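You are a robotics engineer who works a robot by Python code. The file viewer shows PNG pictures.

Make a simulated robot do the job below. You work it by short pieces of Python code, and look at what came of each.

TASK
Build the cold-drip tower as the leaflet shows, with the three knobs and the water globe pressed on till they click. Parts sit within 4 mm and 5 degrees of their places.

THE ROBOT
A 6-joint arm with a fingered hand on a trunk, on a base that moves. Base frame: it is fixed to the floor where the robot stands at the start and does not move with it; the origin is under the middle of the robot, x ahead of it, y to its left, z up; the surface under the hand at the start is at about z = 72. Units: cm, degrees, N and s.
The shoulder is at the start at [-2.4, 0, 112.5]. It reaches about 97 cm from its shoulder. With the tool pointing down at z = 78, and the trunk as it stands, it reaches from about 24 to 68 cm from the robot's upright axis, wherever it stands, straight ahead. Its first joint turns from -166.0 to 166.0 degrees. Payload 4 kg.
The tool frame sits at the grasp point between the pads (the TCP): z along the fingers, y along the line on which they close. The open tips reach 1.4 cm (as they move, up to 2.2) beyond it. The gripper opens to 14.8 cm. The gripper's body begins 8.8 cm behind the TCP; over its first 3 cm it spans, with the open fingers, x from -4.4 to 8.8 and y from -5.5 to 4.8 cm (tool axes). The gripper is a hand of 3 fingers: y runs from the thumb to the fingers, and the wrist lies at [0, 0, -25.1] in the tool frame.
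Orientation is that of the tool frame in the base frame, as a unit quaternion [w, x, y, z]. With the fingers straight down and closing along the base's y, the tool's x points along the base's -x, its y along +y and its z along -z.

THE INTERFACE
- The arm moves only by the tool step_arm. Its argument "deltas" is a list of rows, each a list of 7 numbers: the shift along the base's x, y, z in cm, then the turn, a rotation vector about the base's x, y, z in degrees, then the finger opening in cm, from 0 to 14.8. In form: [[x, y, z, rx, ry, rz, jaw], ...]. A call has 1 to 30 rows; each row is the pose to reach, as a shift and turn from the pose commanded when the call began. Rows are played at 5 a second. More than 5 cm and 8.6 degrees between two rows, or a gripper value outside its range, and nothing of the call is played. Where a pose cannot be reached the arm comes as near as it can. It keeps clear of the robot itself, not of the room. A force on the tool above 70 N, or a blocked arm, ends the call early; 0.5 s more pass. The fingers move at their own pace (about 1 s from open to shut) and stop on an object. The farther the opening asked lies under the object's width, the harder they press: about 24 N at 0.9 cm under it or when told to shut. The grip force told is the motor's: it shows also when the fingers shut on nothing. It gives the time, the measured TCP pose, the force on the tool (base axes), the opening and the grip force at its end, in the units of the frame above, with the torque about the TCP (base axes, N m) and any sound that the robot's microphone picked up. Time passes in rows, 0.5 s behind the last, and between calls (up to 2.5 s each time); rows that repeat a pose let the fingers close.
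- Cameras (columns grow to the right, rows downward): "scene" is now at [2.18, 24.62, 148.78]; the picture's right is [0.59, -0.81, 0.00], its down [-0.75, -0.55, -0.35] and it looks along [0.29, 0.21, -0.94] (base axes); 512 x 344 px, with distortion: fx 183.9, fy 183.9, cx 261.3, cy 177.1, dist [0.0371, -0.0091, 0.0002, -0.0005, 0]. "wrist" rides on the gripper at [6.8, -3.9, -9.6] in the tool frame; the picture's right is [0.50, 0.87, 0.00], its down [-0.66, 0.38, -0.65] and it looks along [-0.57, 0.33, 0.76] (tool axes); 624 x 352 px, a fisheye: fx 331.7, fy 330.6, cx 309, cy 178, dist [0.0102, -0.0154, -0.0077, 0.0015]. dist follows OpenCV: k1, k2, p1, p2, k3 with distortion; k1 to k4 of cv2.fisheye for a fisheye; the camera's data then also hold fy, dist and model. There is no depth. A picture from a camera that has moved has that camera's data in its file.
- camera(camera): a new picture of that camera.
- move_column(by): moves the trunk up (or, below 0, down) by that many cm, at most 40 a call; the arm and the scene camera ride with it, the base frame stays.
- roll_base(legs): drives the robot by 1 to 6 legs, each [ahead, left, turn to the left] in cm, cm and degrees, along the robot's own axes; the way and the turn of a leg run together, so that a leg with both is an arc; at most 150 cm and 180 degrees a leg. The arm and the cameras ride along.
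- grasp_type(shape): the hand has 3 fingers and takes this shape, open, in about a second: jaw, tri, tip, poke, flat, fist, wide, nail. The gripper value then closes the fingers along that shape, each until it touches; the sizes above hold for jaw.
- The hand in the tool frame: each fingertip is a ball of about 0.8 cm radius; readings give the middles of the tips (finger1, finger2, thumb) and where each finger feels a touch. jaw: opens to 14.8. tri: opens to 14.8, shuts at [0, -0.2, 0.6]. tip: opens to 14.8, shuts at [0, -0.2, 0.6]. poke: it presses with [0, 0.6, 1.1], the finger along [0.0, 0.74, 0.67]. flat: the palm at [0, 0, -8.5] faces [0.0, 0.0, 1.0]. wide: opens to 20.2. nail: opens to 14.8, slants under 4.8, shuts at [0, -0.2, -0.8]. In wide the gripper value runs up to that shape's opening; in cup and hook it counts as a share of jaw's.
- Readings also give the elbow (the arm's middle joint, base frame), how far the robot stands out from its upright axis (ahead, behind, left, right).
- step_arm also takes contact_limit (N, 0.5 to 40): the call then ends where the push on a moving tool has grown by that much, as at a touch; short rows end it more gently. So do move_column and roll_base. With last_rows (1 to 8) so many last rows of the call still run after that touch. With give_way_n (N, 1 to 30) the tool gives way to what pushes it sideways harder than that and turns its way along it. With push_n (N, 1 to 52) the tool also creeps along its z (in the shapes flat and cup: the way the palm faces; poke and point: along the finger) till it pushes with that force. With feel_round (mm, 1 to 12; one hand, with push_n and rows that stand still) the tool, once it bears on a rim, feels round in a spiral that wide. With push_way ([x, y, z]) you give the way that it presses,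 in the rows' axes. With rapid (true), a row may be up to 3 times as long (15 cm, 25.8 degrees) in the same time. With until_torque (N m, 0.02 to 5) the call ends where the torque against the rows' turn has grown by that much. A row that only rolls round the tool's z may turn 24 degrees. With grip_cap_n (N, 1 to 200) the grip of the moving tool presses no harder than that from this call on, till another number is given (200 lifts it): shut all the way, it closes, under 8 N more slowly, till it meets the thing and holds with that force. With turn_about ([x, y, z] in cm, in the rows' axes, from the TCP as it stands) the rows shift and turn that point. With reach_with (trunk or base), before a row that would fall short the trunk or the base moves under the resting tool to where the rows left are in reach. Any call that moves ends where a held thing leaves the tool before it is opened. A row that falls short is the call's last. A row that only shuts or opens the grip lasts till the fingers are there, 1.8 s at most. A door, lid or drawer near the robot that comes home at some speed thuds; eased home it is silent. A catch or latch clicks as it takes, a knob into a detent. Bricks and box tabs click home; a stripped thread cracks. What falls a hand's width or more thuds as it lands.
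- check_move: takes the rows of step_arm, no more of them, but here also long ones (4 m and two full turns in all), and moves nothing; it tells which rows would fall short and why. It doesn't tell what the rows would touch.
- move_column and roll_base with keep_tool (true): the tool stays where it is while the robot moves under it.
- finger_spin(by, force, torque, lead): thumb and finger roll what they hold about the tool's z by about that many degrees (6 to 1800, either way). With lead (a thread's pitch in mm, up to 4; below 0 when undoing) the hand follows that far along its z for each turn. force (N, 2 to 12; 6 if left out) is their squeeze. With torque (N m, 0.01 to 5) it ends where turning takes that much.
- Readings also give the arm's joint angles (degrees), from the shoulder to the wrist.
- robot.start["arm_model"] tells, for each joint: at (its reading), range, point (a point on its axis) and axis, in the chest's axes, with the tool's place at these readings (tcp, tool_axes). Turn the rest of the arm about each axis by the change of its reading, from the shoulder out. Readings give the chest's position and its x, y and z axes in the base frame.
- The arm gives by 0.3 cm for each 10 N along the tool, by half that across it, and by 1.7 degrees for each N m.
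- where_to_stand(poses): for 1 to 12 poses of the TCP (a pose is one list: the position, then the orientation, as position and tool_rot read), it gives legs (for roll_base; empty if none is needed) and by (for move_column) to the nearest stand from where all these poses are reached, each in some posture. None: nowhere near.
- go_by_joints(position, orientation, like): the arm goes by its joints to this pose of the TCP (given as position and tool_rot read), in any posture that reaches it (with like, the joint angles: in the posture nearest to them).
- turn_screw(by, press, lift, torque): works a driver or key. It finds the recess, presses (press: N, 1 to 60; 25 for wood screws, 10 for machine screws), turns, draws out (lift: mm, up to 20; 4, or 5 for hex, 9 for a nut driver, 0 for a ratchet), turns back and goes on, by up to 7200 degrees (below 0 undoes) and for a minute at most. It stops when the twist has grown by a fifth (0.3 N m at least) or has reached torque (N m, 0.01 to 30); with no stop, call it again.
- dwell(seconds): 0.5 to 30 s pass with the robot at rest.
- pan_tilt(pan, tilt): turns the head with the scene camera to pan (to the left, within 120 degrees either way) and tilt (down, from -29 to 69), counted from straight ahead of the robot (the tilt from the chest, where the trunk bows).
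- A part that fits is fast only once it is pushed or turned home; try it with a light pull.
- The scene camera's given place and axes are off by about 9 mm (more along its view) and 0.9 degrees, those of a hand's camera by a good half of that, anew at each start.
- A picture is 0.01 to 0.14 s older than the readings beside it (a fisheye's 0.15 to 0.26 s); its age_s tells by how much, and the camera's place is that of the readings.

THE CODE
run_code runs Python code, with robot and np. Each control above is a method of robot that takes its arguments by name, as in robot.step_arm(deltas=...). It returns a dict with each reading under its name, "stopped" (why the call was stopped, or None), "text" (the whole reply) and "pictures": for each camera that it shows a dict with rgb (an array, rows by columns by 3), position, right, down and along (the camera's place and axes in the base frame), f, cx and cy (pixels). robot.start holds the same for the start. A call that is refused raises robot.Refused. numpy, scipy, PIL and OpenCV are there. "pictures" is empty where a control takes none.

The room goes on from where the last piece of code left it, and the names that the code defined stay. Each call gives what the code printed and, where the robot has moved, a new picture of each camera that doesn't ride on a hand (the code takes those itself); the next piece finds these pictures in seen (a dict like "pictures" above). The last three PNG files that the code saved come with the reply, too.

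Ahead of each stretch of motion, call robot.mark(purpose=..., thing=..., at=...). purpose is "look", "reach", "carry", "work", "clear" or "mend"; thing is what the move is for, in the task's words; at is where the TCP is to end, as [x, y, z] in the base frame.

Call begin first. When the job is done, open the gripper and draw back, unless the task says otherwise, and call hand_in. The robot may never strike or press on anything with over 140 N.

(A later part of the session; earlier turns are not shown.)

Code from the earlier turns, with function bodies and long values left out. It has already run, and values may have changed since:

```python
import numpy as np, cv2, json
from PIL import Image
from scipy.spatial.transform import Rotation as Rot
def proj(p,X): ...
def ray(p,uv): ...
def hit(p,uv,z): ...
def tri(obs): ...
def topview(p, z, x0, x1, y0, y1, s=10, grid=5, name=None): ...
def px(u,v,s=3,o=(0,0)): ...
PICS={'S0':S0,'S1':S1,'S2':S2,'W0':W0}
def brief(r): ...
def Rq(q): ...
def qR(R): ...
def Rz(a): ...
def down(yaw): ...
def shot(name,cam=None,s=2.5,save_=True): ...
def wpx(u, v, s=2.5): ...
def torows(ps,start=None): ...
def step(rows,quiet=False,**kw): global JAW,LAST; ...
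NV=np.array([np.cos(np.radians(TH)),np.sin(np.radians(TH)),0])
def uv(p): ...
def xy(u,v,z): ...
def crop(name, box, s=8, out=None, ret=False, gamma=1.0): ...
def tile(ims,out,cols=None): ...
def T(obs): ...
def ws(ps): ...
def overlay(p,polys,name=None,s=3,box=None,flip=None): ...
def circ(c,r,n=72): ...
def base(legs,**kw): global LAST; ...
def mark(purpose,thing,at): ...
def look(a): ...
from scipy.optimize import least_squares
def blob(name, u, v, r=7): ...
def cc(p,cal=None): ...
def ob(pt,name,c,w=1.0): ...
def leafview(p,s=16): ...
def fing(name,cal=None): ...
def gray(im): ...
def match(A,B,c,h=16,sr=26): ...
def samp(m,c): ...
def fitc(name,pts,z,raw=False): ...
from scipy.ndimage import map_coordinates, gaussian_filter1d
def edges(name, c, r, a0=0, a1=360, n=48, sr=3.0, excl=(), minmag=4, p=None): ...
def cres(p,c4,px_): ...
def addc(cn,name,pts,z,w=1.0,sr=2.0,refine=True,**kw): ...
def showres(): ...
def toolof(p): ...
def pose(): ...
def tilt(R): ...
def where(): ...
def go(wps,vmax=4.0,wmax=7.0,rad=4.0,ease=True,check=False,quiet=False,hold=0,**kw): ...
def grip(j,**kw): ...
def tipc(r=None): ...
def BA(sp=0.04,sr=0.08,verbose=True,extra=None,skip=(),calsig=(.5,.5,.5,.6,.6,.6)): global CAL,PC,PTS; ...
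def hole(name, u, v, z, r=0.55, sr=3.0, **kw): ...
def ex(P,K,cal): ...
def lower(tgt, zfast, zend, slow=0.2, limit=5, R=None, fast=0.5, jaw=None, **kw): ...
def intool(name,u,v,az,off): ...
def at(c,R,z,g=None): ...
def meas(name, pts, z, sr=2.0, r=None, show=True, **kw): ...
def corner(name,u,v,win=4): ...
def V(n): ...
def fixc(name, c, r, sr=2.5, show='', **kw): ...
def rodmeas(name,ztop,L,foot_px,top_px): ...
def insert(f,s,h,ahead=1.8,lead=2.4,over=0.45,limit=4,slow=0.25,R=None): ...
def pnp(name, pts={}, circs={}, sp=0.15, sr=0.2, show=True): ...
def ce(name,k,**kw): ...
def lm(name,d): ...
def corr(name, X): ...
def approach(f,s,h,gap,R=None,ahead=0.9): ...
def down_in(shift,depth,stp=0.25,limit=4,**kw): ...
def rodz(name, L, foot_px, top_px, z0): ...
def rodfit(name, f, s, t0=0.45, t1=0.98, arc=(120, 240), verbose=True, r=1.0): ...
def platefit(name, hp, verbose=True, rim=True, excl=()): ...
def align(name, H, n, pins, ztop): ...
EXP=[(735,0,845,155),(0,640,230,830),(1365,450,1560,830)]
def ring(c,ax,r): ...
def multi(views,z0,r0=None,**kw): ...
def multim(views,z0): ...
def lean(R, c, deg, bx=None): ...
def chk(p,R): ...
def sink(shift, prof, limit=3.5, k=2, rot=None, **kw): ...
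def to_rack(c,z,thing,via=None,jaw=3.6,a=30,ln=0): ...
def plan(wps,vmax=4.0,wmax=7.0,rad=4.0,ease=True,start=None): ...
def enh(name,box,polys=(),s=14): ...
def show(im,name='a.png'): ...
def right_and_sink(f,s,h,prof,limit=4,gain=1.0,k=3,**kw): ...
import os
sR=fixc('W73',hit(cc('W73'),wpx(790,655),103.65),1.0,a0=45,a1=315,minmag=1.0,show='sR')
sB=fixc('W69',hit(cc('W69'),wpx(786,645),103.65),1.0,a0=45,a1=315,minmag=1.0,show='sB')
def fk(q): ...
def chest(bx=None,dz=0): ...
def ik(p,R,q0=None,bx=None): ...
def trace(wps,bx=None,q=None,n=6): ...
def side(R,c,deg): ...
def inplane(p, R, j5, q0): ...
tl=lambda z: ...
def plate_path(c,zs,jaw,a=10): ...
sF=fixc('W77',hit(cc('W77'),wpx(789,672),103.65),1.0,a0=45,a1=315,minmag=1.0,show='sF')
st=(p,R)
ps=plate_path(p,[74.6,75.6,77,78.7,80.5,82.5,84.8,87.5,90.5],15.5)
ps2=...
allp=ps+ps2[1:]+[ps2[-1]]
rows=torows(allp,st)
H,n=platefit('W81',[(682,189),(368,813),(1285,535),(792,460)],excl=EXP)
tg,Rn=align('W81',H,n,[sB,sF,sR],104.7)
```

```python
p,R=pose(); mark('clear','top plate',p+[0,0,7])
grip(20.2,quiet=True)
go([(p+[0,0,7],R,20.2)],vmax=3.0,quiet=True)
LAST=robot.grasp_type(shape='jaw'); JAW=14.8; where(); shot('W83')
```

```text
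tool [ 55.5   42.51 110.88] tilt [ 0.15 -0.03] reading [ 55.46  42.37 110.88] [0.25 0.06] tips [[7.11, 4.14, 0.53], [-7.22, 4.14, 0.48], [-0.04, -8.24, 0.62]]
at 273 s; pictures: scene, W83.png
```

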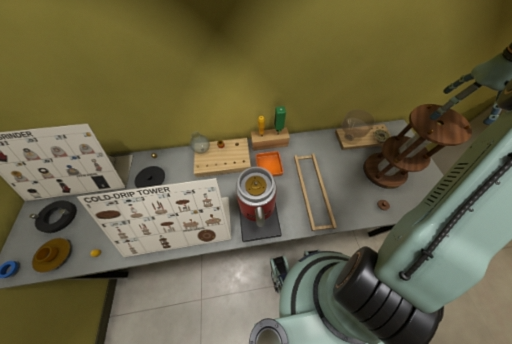

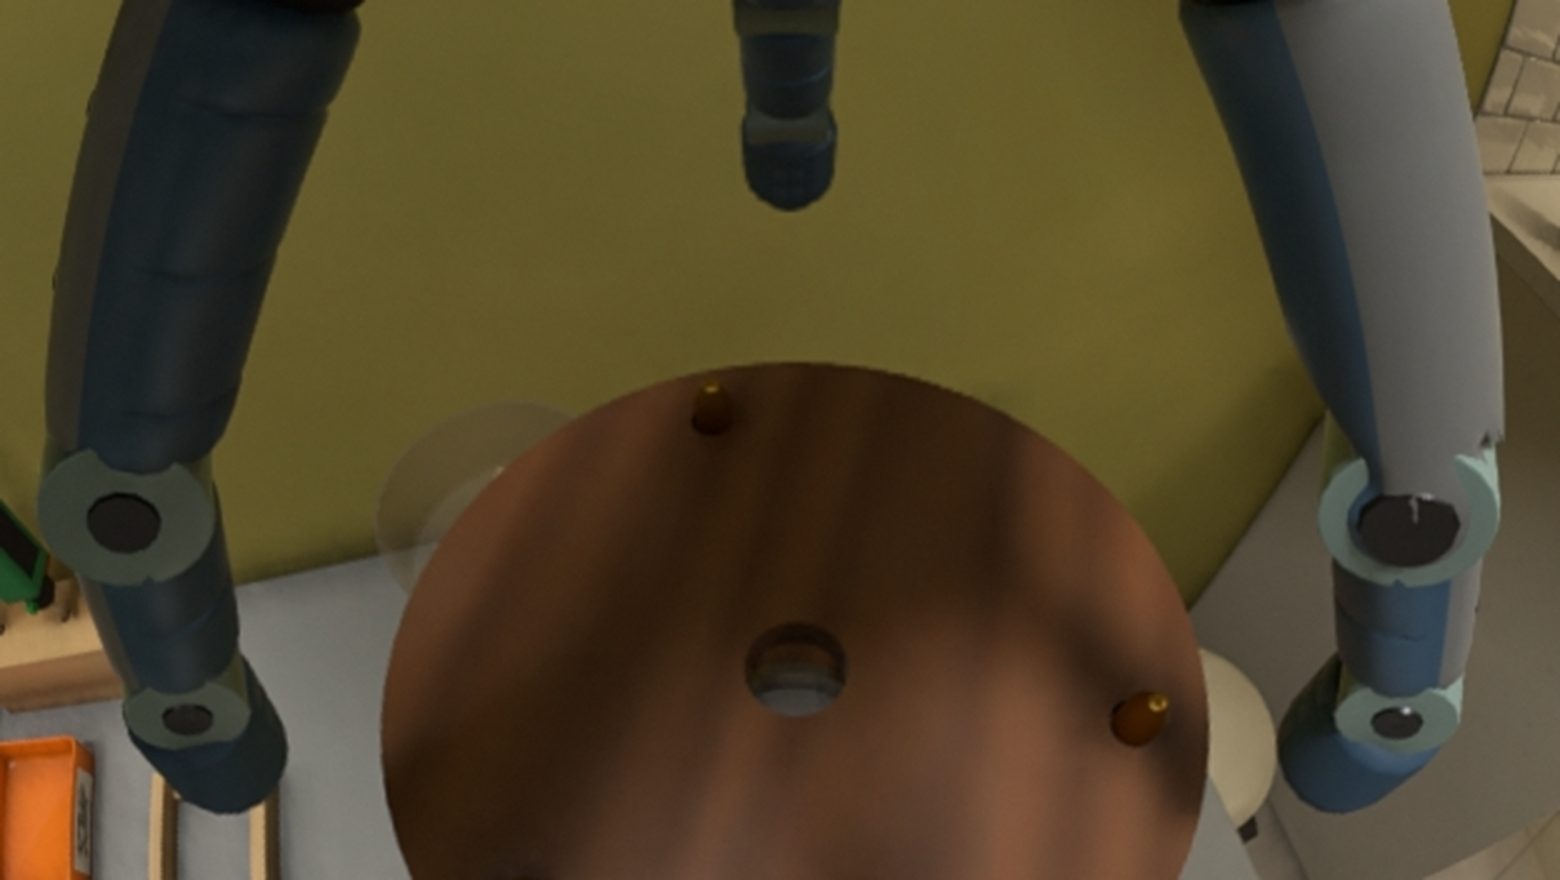

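```python
TP,_=meas('W83',[(381,730),(797,363),(1209,730),(520,452),(1080,460)],104.7,r=8.974,a0=-110,a1=110)
cH,_=meas('W83',[(745,670),(796,622),(847,670),(796,717)],TP[2])
tB=fixc('W83',hit(cc('W83'),wpx(712,419),TP[2]),0.54,a0=100,a1=260,minmag=1.0,show='tB')
tR=fixc('W83',hit(cc('W83'),wpx(1137,722),TP[2]),0.54,a0=150,a1=330,minmag=1.0,show='tR')
H82,n82=platefit('W82',[(682,189),(368,813),(1285,535),(792,460)],excl=EXP)
print([f_ for f_ in os.listdir('.') if not f_[0] in 'WS'])
```

```text
circle W83 [ 55.64  42.46 104.7 ] r 8.974 n 48 err 0.11 in tool [-0.06 -0.12  6.18]
circle W83 [ 55.64  42.46 104.7 ] r 1.065 n 48 err 0.17 in tool [-0.07 -0.11  6.18]
tB W83 [ 55.68  49.64 104.7 ] n 48 err 0.08 in tool [-4.95  5.14  6.18]
tR W83 [ 61.85  38.83 104.7 ] n 43 err 0.26 in tool [-2.19 -6.99  6.2 ]
plate W82 [ 55.53  42.53 104.76] normal lean [-0.06 -0.04] radii [0.551 1.071 8.973] err 0.24 in tool [-0.03 -0.06 -0.73] [[55.5, 49.72, 104.77], [49.32, 38.9, 104.75], [61.77, 38.96, 104.76]]
['now.json', 'wrist.png', '.link', 'leaf.png', '.new', 'parts.png', 'a.png', 'top.png', '.mark', 'c.png', 'scene.png', '.shown', 's2.png', 's1.png', 'printed.txt', 'pics', 'b.png']
at 273 s; pictures: none, as the robot has not moved
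```

View leaf.png

```text
The path leaf.png is not an absolute path, it should start with `/`. Maybe you meant /leaf.png?
```

```python
print(os.getcwd()); im=Image.open('leaf.png'); print(im.size); im.save('a.png')
```

```text
/workdir/runs/start0
(1560, 816)
at 273 s; pictures: a.png
```

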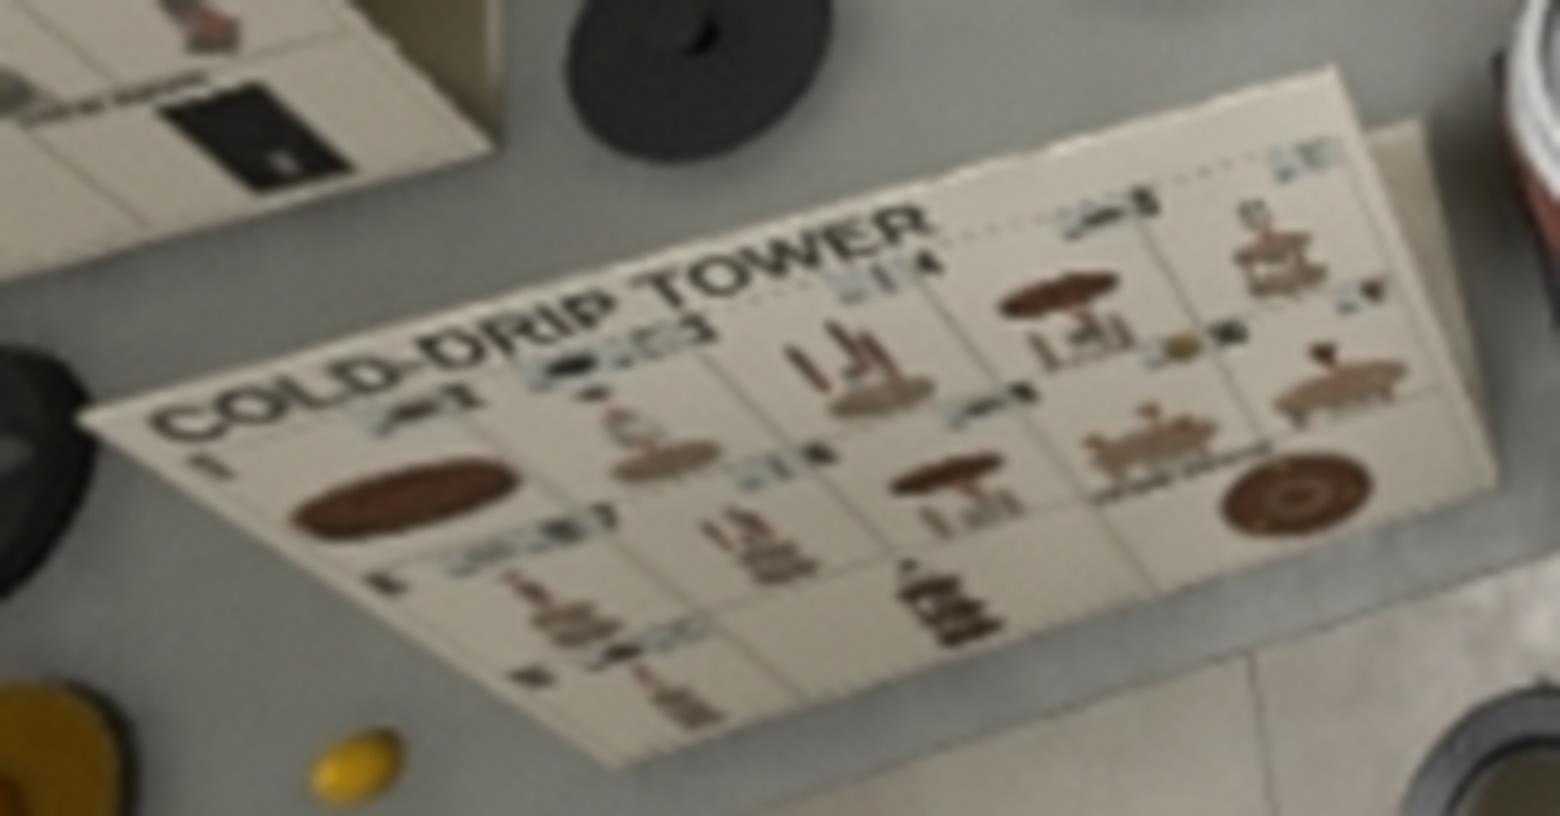

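```python
K1=xy(62,22.6,73.2); RK=look(-25)
mark('reach','knob',K1+[0,0,0.6])
wp=[(xy(61.5,23,108.5),look(-22),7),(xy(62,22.6,90),RK,4.5),(xy(62,22.6,78.5),RK,4.2)]
go(wp,vmax=4.3,rad=6,check=True)
go(wp,vmax=4.3,rad=6,hold=1,quiet=True); where(); shot('W84')
```

```text
every row is in reach
fingertips at the last pose, as now bent (base frame): [[56.0, -15.1, 78.0], [70.4, -15.7, 78.0], [62.6, -27.7, 77.9]]
tool [61.92 22.66 78.6 ] tilt [-0.02 -0.13] reading [61.92 22.48 78.46] [-0.03 -0.16] tips [[2.41, 1.51, 0.62], [-2.56, 1.39, 0.63], [0.0, -2.88, 0.62]]
at 277 s; pictures: scene, W84.png
```

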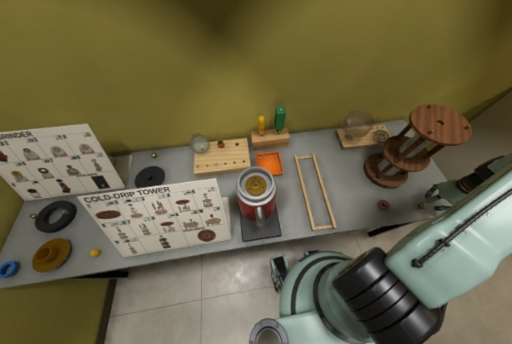

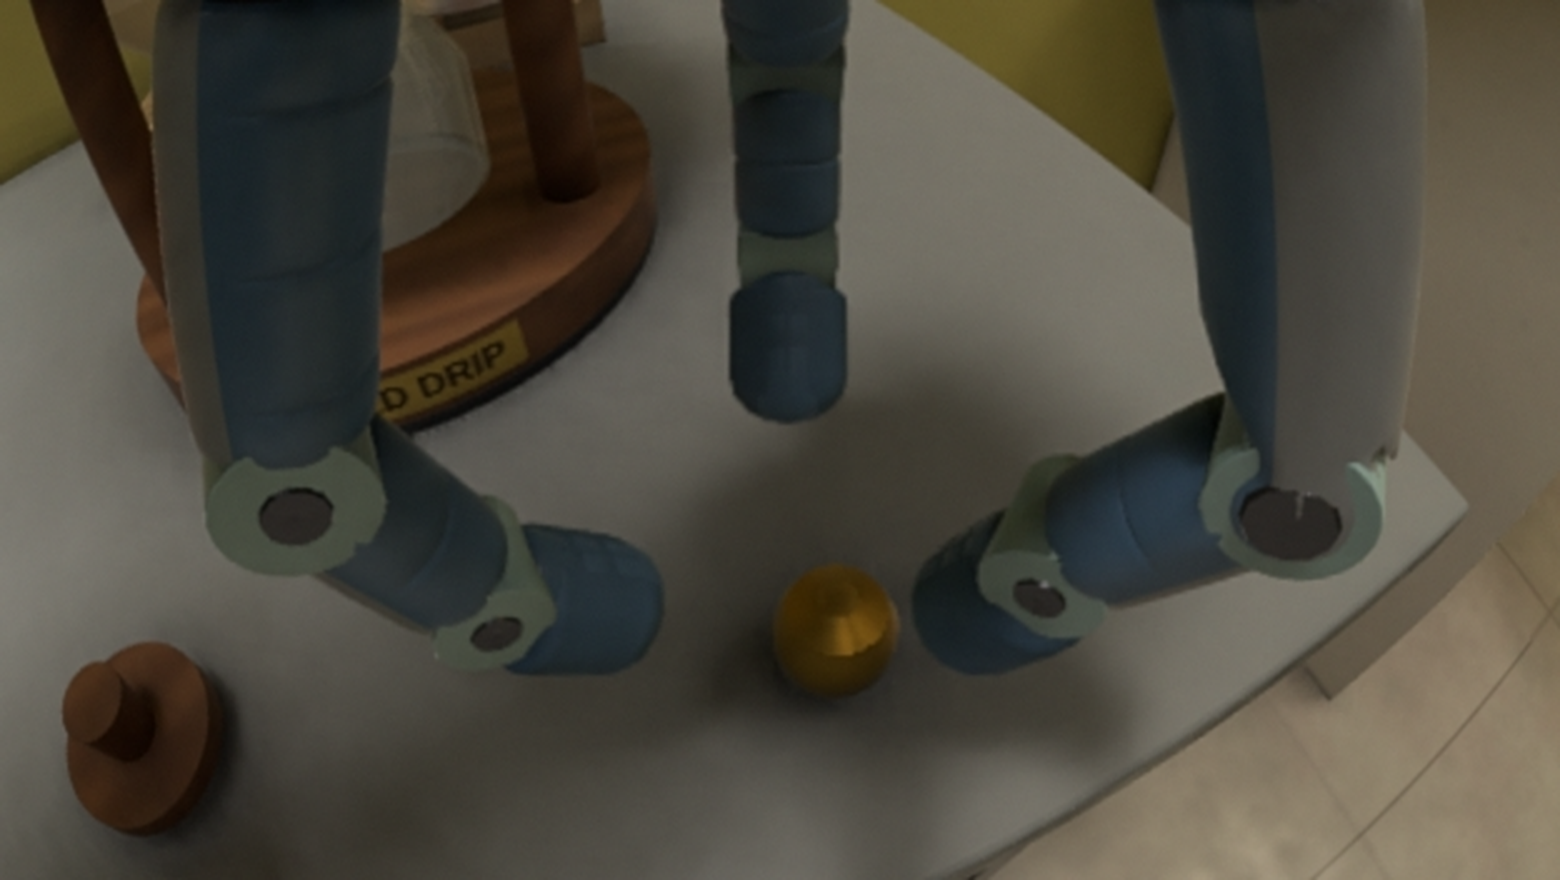

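```python
a=enh('W84',(750,545,925,720),[],s=11)
show(a[:,:a.shape[1]//2],'a.png')
# side views of knobs from earlier pictures
ims=[]
for n,p_ in PICS.items():
    if n[0]!='W': continue
    for K in (xy(62.8,22.4,73.2),xy(-57,70,73.2),xy(-67.7,37.5,73.2)):
        c_=cc(n); d=K-c_['position']
        if d@c_['along']<=0: continue
        q=np.array([623,351])-proj(c_,K[None])[0]
        if 15<q[0]<609 and 15<q[1]<337 and np.linalg.norm(d)<45: print(n,uv(K),round(np.linalg.norm(d)),'elev',round(np.degrees(np.arcsin(-d[2]/np.linalg.norm(d)))),np.round(q*2.5))
```

```text
W3 [-67.7  37.5  73.2] 43 elev 36 [423. 544.]
W8 [62.8 22.4 73.2] 43 elev 30 [1112.  216.]
W8b [62.8 22.4 73.2] 43 elev 30 [1112.  216.]
W9 [62.8 22.4 73.2] 39 elev 19 [1157.   45.]
W10 [62.8 22.4 73.2] 39 elev 19 [1158.   45.]
W17 [62.8 22.4 73.2] 32 elev 48 [1414.  828.]
W18 [62.8 22.4 73.2] 30 elev 45 [1460.  800.]
W59 [62.8 22.4 73.2] 34 elev 28 [1388.  312.]
W60 [62.8 22.4 73.2] 32 elev 18 [1457.  174.]
W61 [62.8 22.4 73.2] 32 elev 18 [1457.  174.]
W74 [-57.   70.   73.2] 42 elev 38 [510. 335.]
W84 [62.8 22.4 73.2] 17 elev 64 [834. 644.]
at 277 s; pictures: a.png
```

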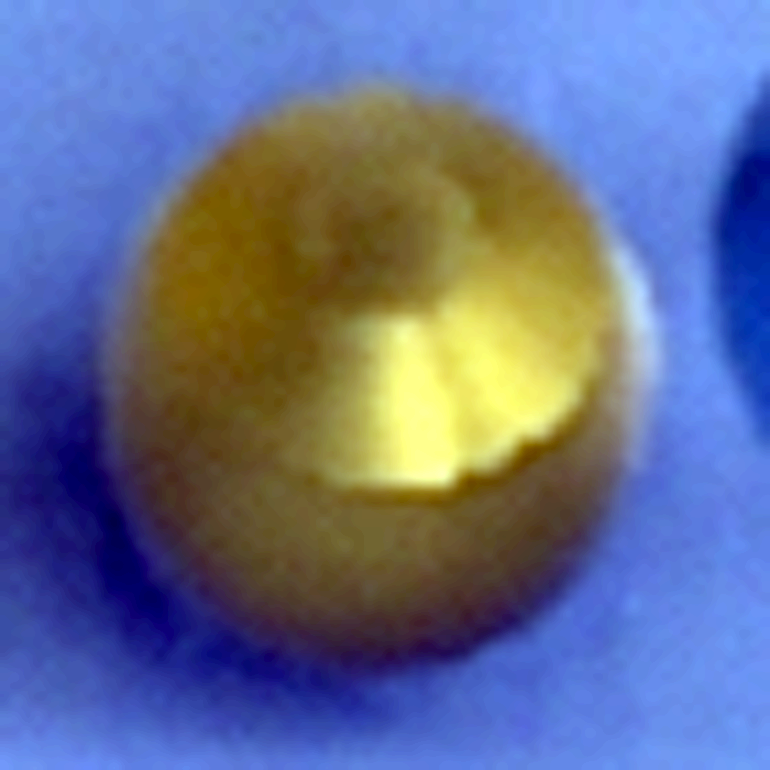

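```python
ims=[]
for n,q in [('W9',(1157,45)),('W8',(1112,216)),('W60',(1457,174)),('W59',(1388,312)),('W17',(1414,828)),('W18',(1460,800)),('W3',(423,544)),('W74',(515,338))]:
    b=(q[0]-45,max(0,q[1]-45),q[0]+45,max(0,q[1]-45)+90)
    a=crop(n,b,10); a=cv2.resize(a,(380,380)); a=np.clip((a/255.)**0.7*300,0,255).astype(np.uint8); ims.append(a)
show(np.vstack([np.hstack(ims[:4]),np.hstack(ims[4:])]))
```

```text
at 277 s; pictures: a.png
```

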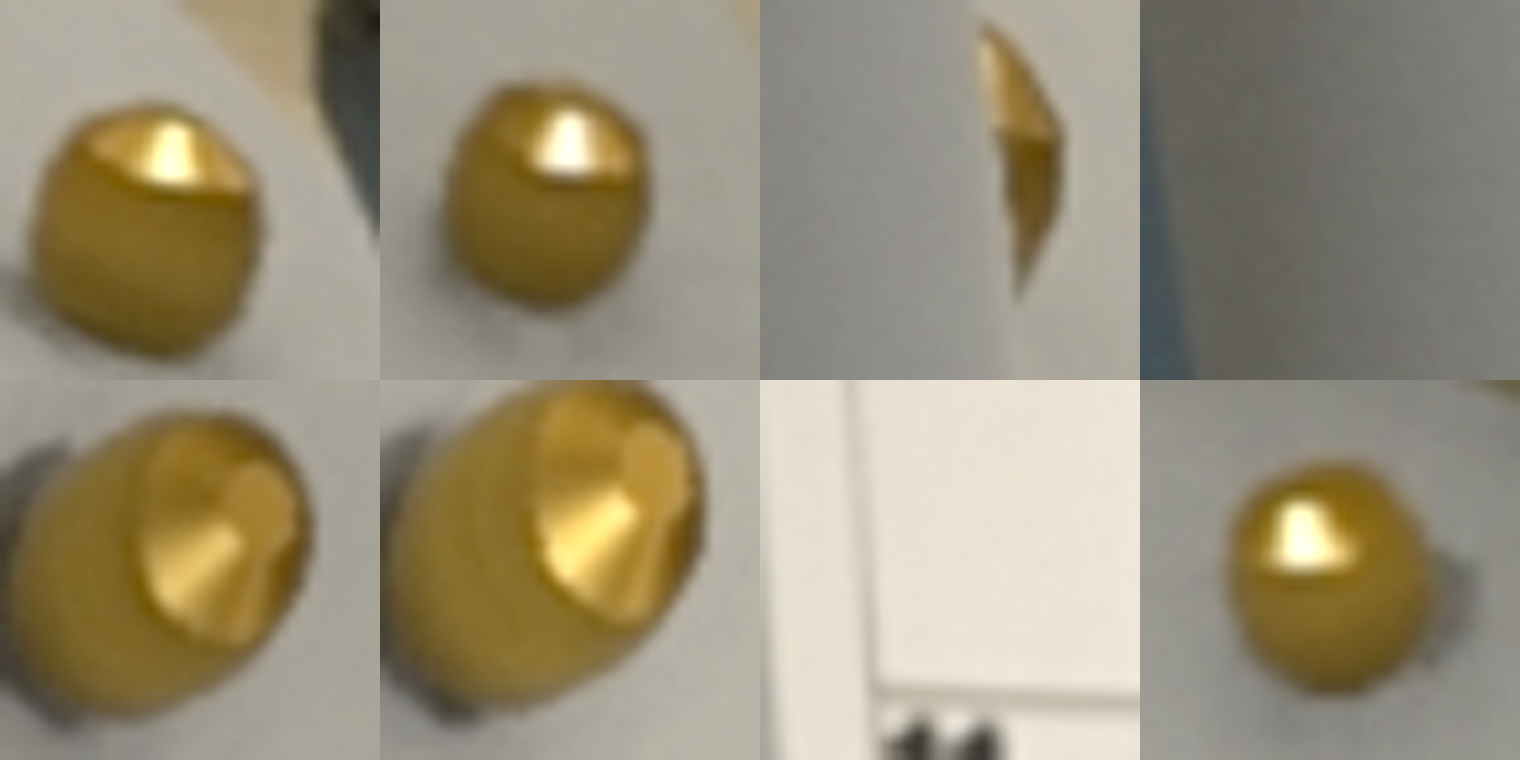

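```python
from scipy.spatial import ConvexHull
def lathe(c,prof,Rr=None,n=48):
    a=np.linspace(0,2*np.pi,n,endpoint=False); P=np.concatenate([np.stack([r*np.cos(a),r*np.sin(a),z+0*a],1) for z,r in prof])
    return np.array(c)+(P if Rr is None else Rr.apply(P))
def support(p,X,ang):
    q=proj(p,X); D=np.stack([np.cos(ang),np.sin(ang)],1); s=q@D.T; i=s.argmax(0); return q[i],D
def yel(name):
    im=PICS[name]['rgb'].astype(float); return (im[...,0]-im[...,2])/(im.sum(2)+30)*300
def siledges(name,X,ang,sr=3,F=None):
    q,D=support(cc(name),X,ang); F=yel(name) if F is None else F; t=np.arange(-sr-1,sr+1.01,0.25); out=[]
    for a,b,d in zip(ang,q,D):
        e=np.array([-d[1],d[0]]); v=np.mean([map_coordinates(F,(b+t[:,None]*d+k*e).T[::-1],order=1,mode='nearest') for k in(-1,0,1)],0)
        g=-gaussian_filter1d(v,2.5,order=1); g[:4]=g[-4:]=0; i=g.argmax(); out.append((b+t[i]*d)@d)
    return np.array(out)
def kprof(x): return [(0,x[0]),(x[1]*0.45,x[2]-0.04),(x[1],x[2]),((x[1]+x[3])/2,(x[2]+x[4])/2+0.03),(x[3],x[4]),(x[5],0.38)]
ang=np.linspace(0,2*np.pi,36,endpoint=False); views=['W84','W17','W18','W8','W9']
x=np.r_[xy(62.75,22.5,72.05)[:2],1.0,1.0,1.25,1.85,1.1,2.4,np.zeros(8)]
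for it in range(4):
    E=[]
    for k,n in enumerate(views):
        off=np.zeros(2) if k==0 else x[8+2*(k-1):10+2*(k-1)]
        E.append(siledges(n,lathe(np.r_[x[:2]+off,72.05],kprof(x[2:8])),ang,sr=5 if it<2 else 2.5))
    def res(y):
        o=[]
        for k,n in enumerate(views):
            off=np.zeros(2) if k==0 else y[8+2*(k-1):10+2*(k-1)]
            q,D=support(cc(n),lathe(np.r_[y[:2]+off,72.05],kprof(y[2:8])),ang); o.append((q*D).sum(1)-E[k])
        return np.r_[np.concatenate(o),y[8:]*0.5,(y[3]-1.0)*2]
    s=least_squares(res,x,loss='soft_l1',f_scale=0.4); x=s.x
print(uv(np.r_[x[:2],0]),np.round(x[2:],2),np.abs(s.fun).mean()); KP=kprof(x[2:8]); K1=np.r_[x[:2],72.05]
a=enh('W84',(750,545,925,720),[(circ(K1+[0,0,z],r),(255,0,0)) for z,r in KP],s=10); show(a)
```

```text
[62.97 22.73  0.  ] [ 0.88  1.04  1.19  1.88  1.01  2.29 -0.09  0.04  0.02 -0.08  0.   -0.17
 -0.54  1.08] 0.338215189820341
at 277 s; pictures: a.png
```

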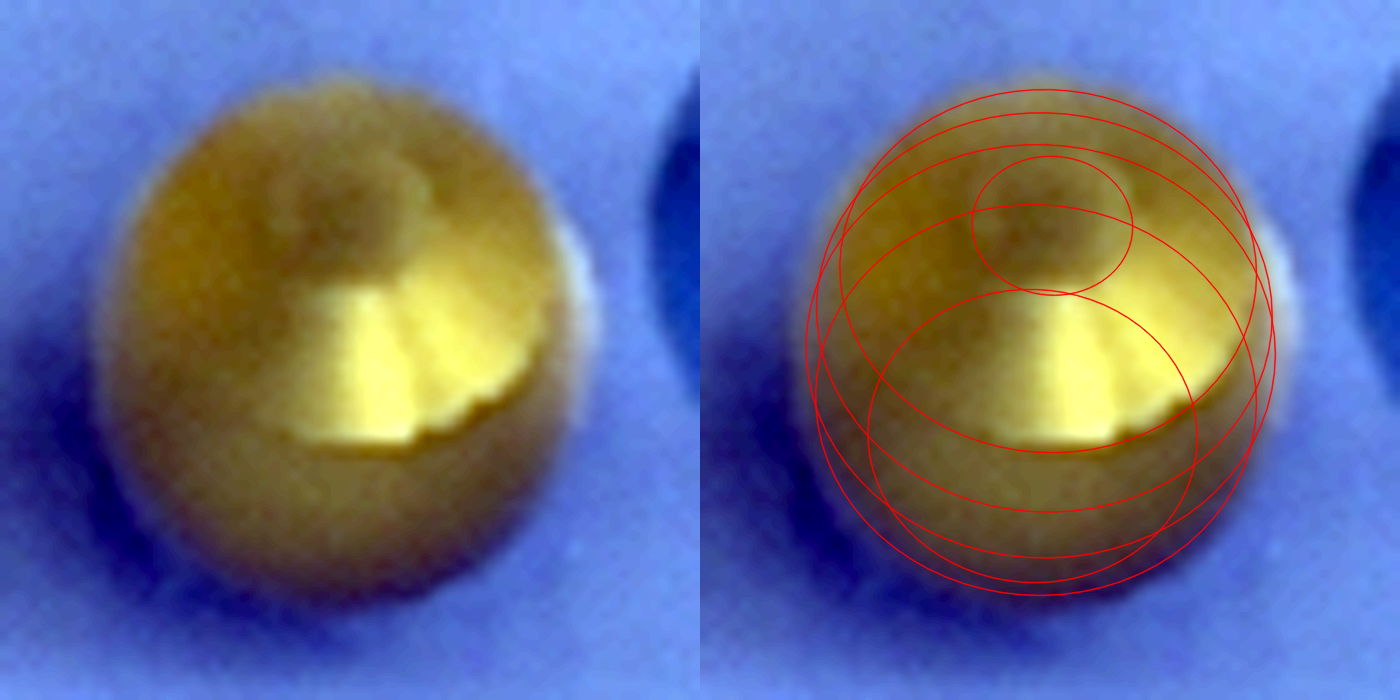

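```python
KP=[(0,0.93),(0.47,1.2),(1.04,1.26),(1.46,1.19),(1.88,1.04),(2.35,0.38)]
tg=np.r_[K1[:2],73.85]
go([(tg+[0,0,2.6],RK,4.0),(tg,RK,3.8)],vmax=1.6,rad=1.5,hold=1,quiet=True); where(); shot('W85')
def kfit(name,c,Rr=None,freez=False,ang=ang,sr=5,show_=True):
    # place of a knob (foot centre) from its outline; z fixed unless freez
    c=np.array(c,float); pr=[(z,r-0.06) for z,r in KP]; pr[-1]=(KP[-1][0]-0.05,0.38)
    for it in range(4):
        E=siledges(name,lathe(c,pr,Rr),ang,sr=sr if it<2 else 2.5)
        def res(y):
            q,D=support(cc(name),lathe(np.r_[y[:2],y[2] if freez else c[2]],pr,Rr),ang); return (q*D).sum(1)-E
        s=least_squares(res,c,loss='soft_l1',f_scale=0.4); c=np.r_[s.x[:2],s.x[2] if freez else c[2]]
    P,R=toolof(name)
    if show_: print('knob',name,uv(c),'err',np.round(np.abs(s.fun).mean(),2),'in tool',np.round(R.inv().apply(c-P),2))
    return c
k=kfit('W85',K1); kfit('W85',K1,freez=True)
```

```text
tool [62.96 22.61 73.91] tilt [-0.13 -0.18] reading [63.08 22.63 73.85] [-0.03 -0.16] tips [[2.35, 1.29, 0.52], [-2.36, 1.4, 0.56], [0.06, -2.69, 0.62]]
knob W85 [62.89 22.64 72.05] err 1.35 in tool [0.04 0.07 1.86]
knob W85 [62.75 22.34 72.58] err 0.92 in tool [ 0.32 -0.11  1.33]
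at 278 s; pictures: scene, W85.png
```

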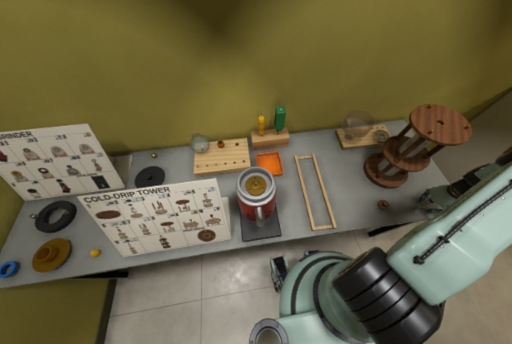

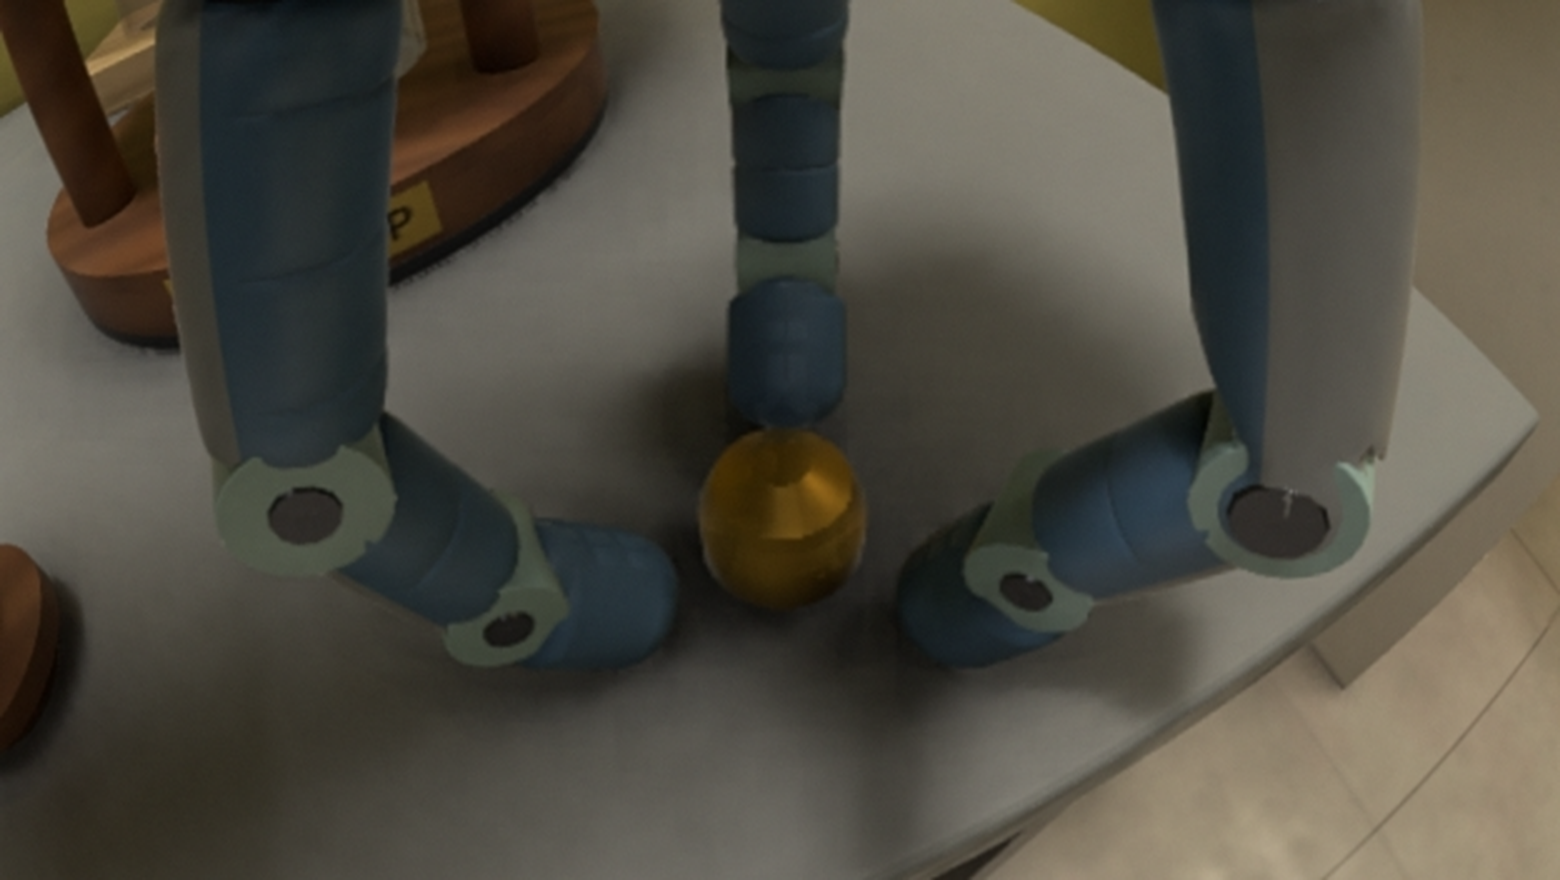

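```python
grip(0,grip_cap_n=24); print(tipc()); shot('W86'); k=kfit('W86',k)
a=enh('W85',(670,400,900,630),[(circ(kfit('W85',K1)+[0,0,z],r),(255,0,0)) for z,r in KP],s=8)
b=enh('W86',(670,400,900,630),[(circ(k+[0,0,z],r),(255,0,0)) for z,r in KP],s=8); show(np.vstack([a,b]))
```

```text
{'t': 279.9, 'stopped': None, 'position': [63.94, -20.13, 73.72], 'tool_rot': [-0.001, 0.019, 1.0, -0.001], 'contact_force': [-0.7, 0.1, 0.0], 'moment': [-0.02, 0.06, 0.02], 'grip_width': 2.07, 'grasp_force': 24.2}
  | mean force: [-0.17, -0.26, 0.11]
  | touch: [[1.04, 0.67, 0.37], [-0.96, 0.68, 0.5], [0.04, -1.05, 0.36]]
  | joint angles: [67.0, 61.5, 0.0, 81.7, 12.1, 34.6, -111.0]
  | joints allow a turn about the tool's z of: [280.0, -60.0]
  | robot x, y, heading: [9.12, -3.48, 53.7]
(array([-0.02405135,  0.14443415,  0.49666667]), np.float64(0.8361108099864567))
knob W86 [63.09 23.09 72.05] err 1.33 in tool [-0.26  0.32  1.87]
knob W85 [62.89 22.64 72.05] err 1.35 in tool [0.04 0.07 1.86]
knob W85 [62.89 22.64 72.05] err 1.35 in tool [0.04 0.07 1.86]
knob W85 [62.89 22.64 72.05] err 1.35 in tool [0.04 0.07 1.86]
knob W85 [62.89 22.64 72.05] err 1.35 in tool [0.04 0.07 1.86]
knob W85 [62.89 22.64 72.05] err 1.35 in tool [0.04 0.07 1.86]
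knob W85 [62.89 22.64 72.05] err 1.35 in tool [0.04 0.07 1.86]
at 280 s; pictures: scene, W86.png, a.png
```

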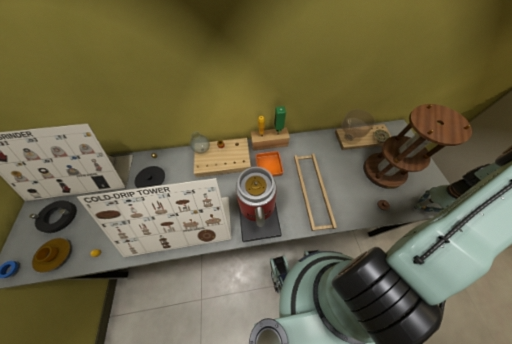

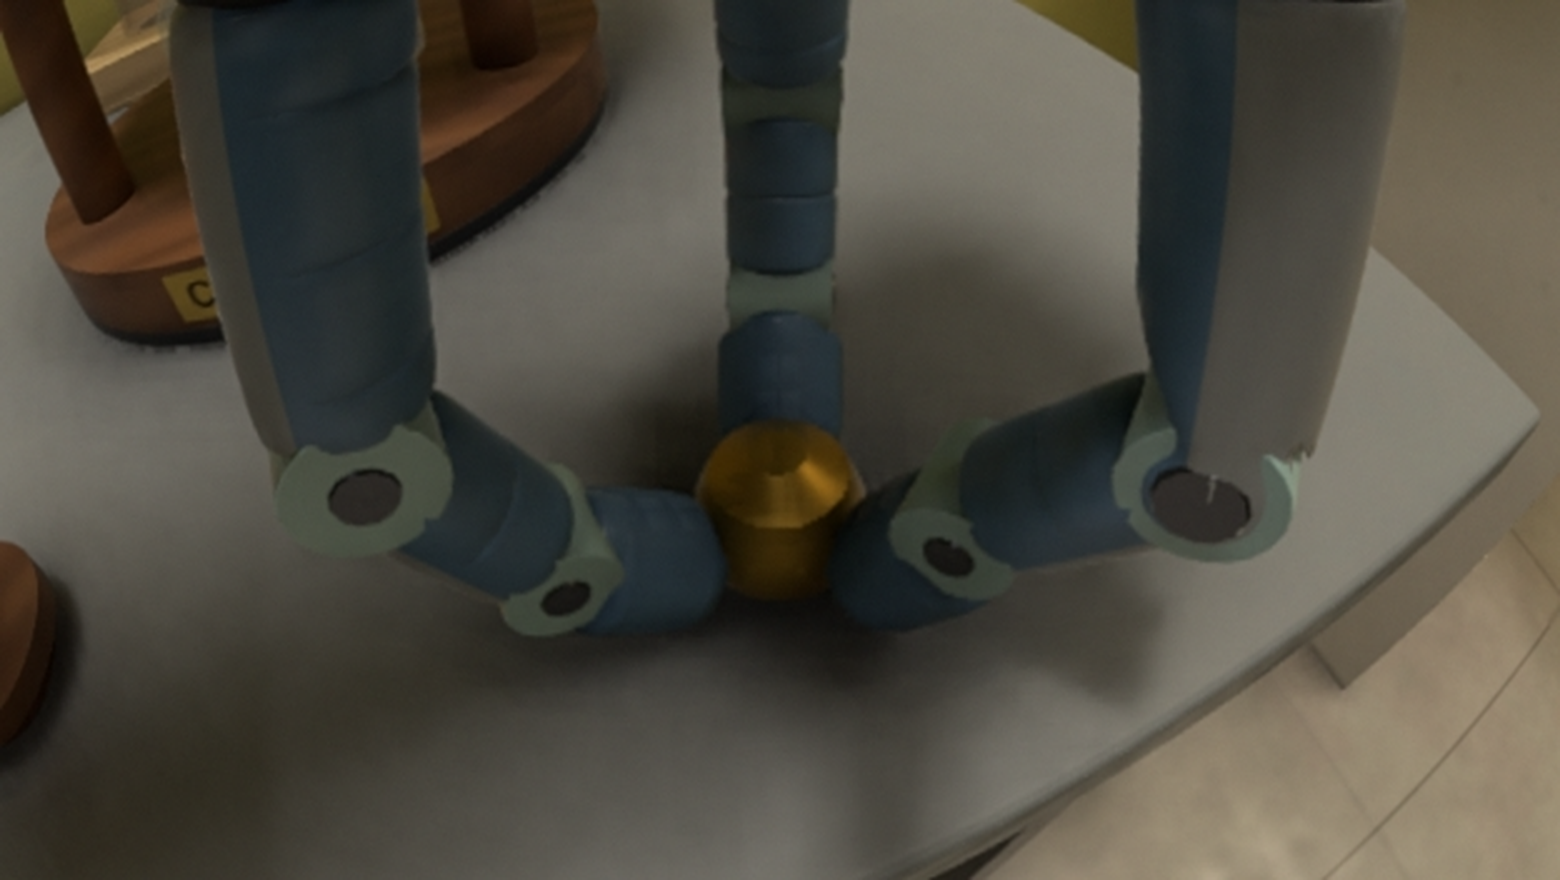

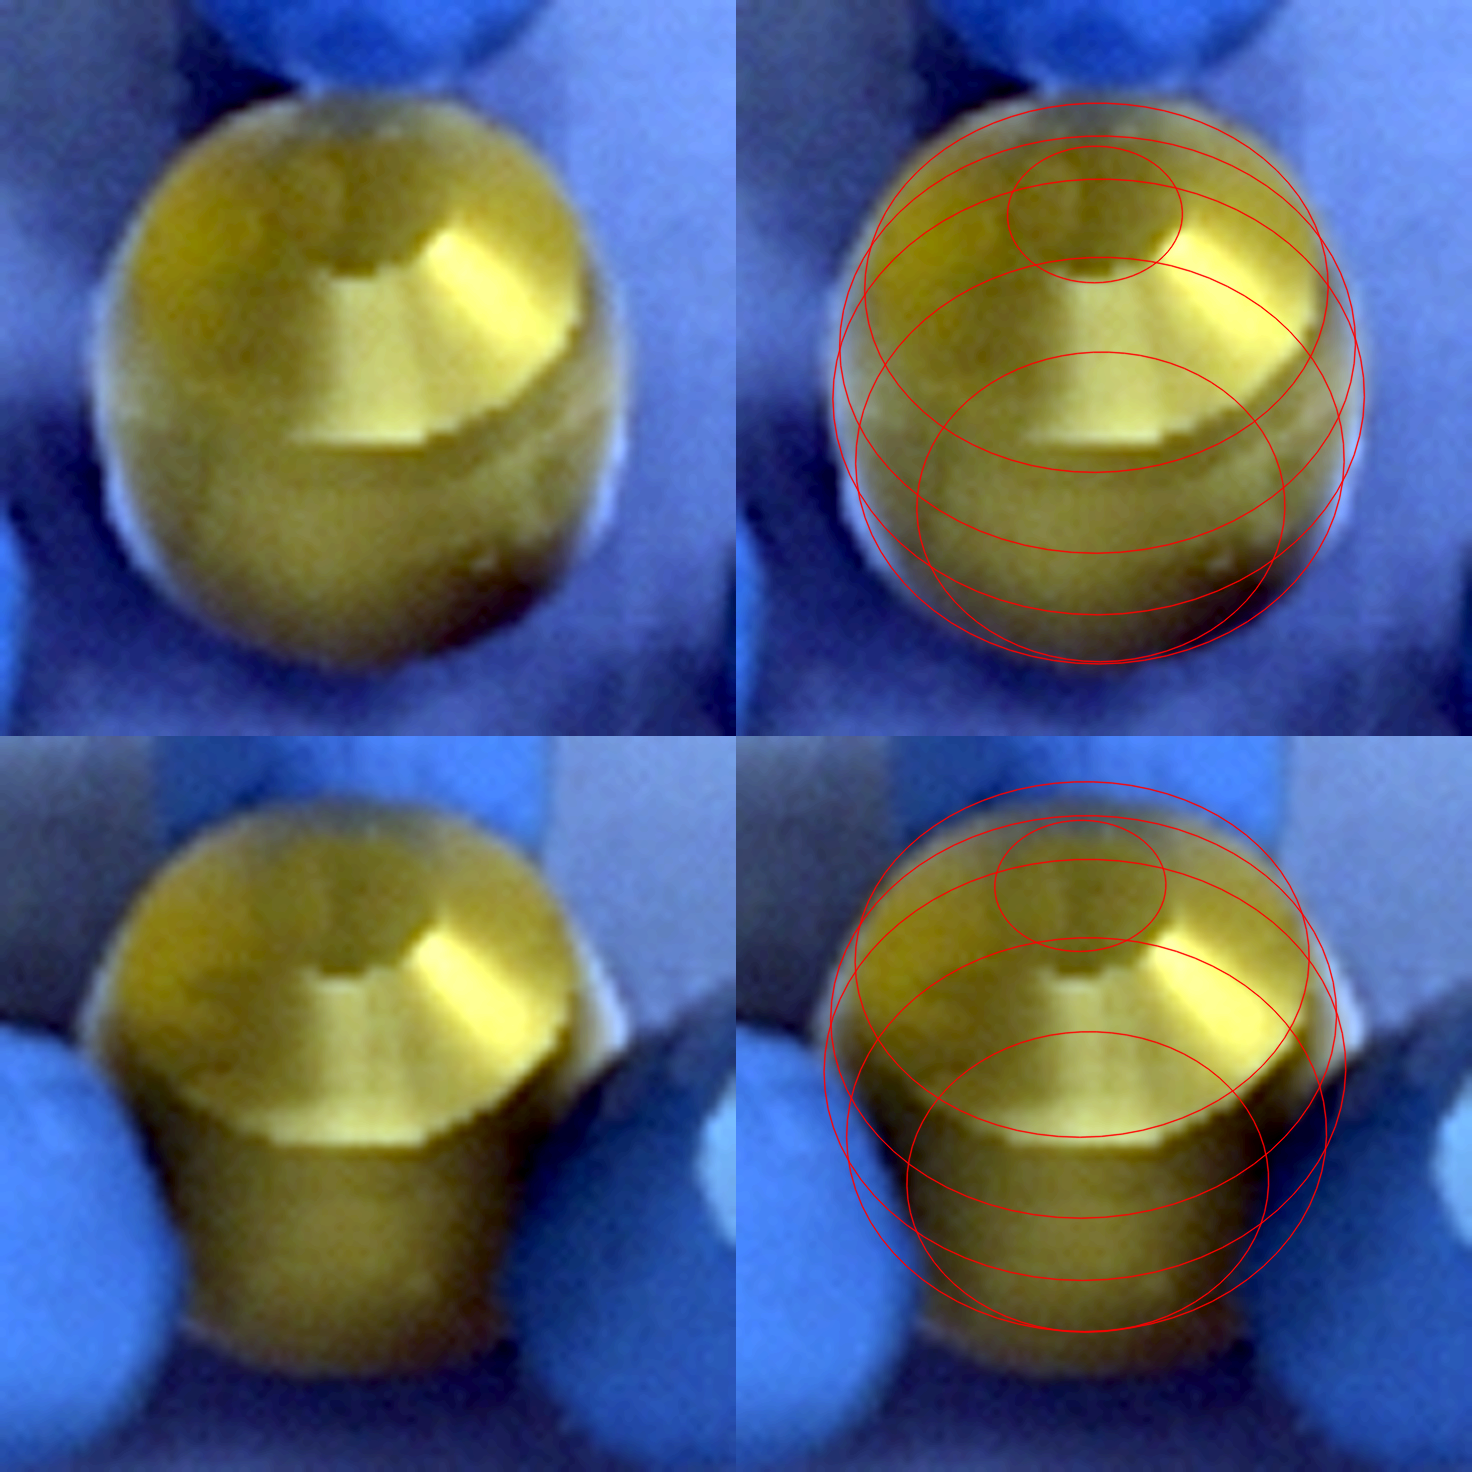

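```python
KG=np.array([-0.10,0.22,1.86]); RK=look(-25)
hov=np.r_[tB[:2],TP[2]+3.1]-RK.apply(KG); mark('carry','knob',hov-[0,0,3.1])
p,R=pose()
wp=[(p+[0,0,8],R,0),(xy(62,23.5,110.5),RK,0),(hov+[0,0,1.0]-3*NV,RK,0),(hov,RK,0)]
go(wp,vmax=4.3,rad=5,check=True)
go(wp,vmax=4.3,rad=5,hold=1,quiet=True); where(); shot('W87'); print(LAST['grip_width'],LAST['contact_force'])
```

```text
every row is in reach
fingertips at the last pose, as now bent (base frame): [[72.8, 6.7, 109.0], [75.6, 6.5, 109.0], [74.1, 4.1, 109.0]]
tool [ 55.76  49.6  109.67] tilt [0.04 0.45] reading [ 55.89  49.49 109.44] [0.08 0.48] tips [[1.43, 0.8, 0.47], [-1.39, 0.84, 0.37], [-0.05, -1.7, 0.5]]
2.2 [0.4, -0.6, -0.7]
at 284 s; pictures: scene, W87.png
```

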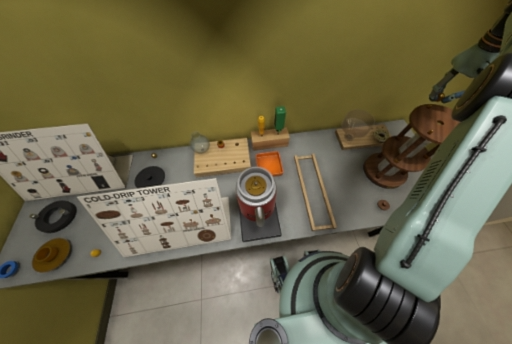

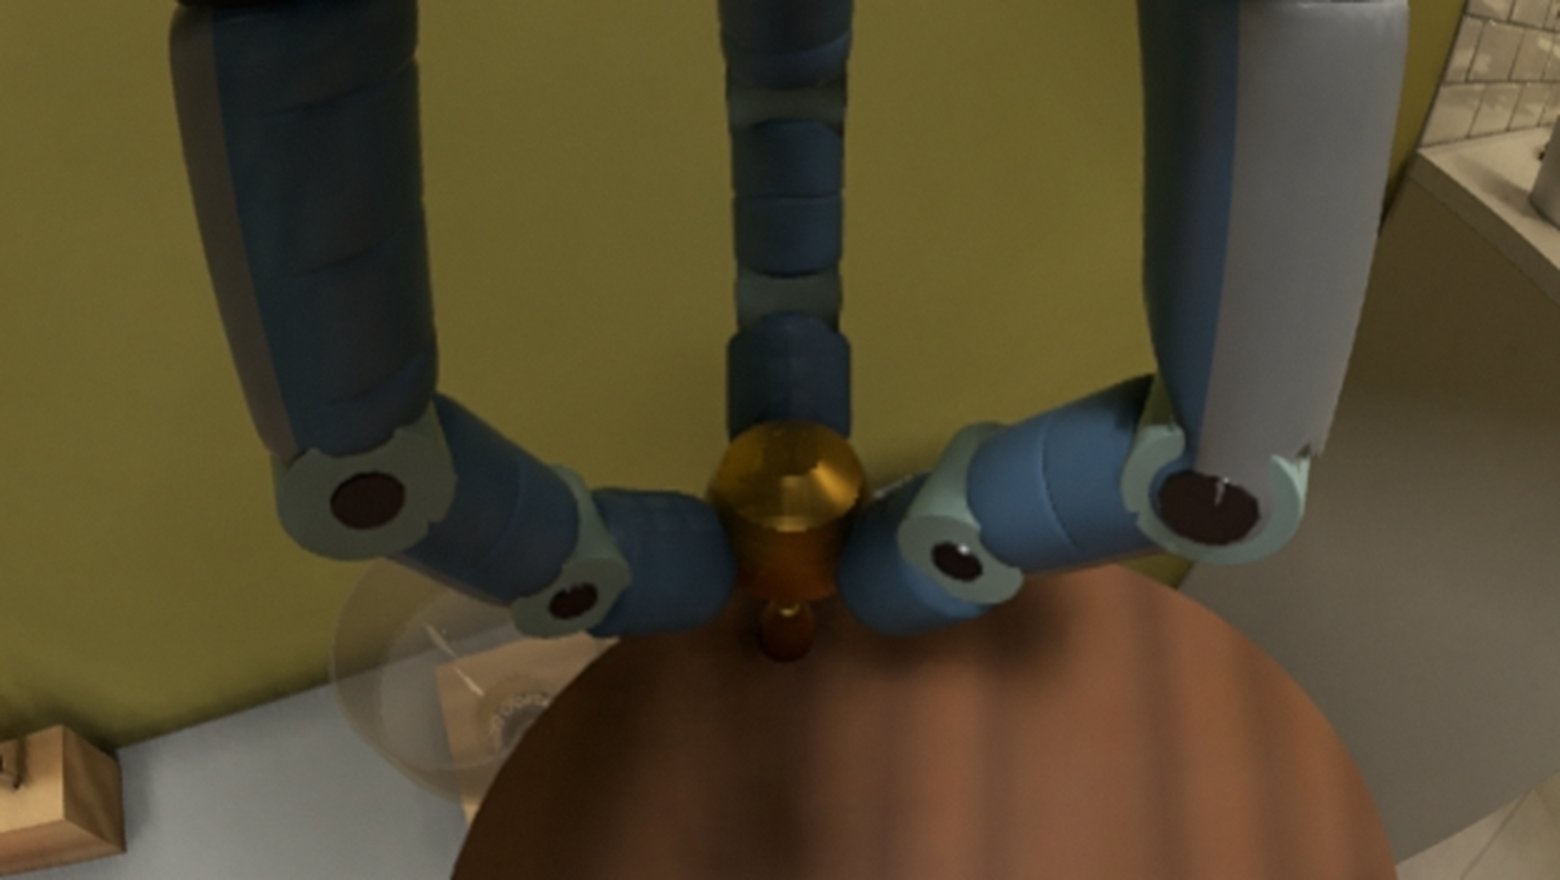

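```python
KP=[(0,0.95),(0.47,1.22),(1.04,1.29),(1.5,1.21),(1.98,1.02),(2.4,0.37)]
def kover(name,kg,extra=(),box=(670,400,900,690),s=7):
    P,R=toolof(name); c=P+R.apply(kg); up=R*Rot.from_euler('x',180,degrees=True)
    return enh(name,box,[(c+up.apply(circ([0,0,z],r)),(255,0,0)) for z,r in [KP[0],KP[2],KP[4],KP[5]]]+list(extra),s=s)
h=fixc('W87',tB,0.54,a0=100,a1=260,minmag=1.0,show='pin')
KG=np.array([-0.17,0.07,1.86])
a=kover('W85',[0.04,0.07,1.86]); b=kover('W87',KG,[(circ(h,0.54),(0,255,0)),(circ(h+[0,0,1.3],0.2),(0,255,0))]); show(np.vstack([a,b]))
```

```text
pin W87 [ 55.72  49.76 104.7 ] n 48 err 0.11 in tool [-0.04  0.12  4.97]
at 284 s; pictures: a.png
```

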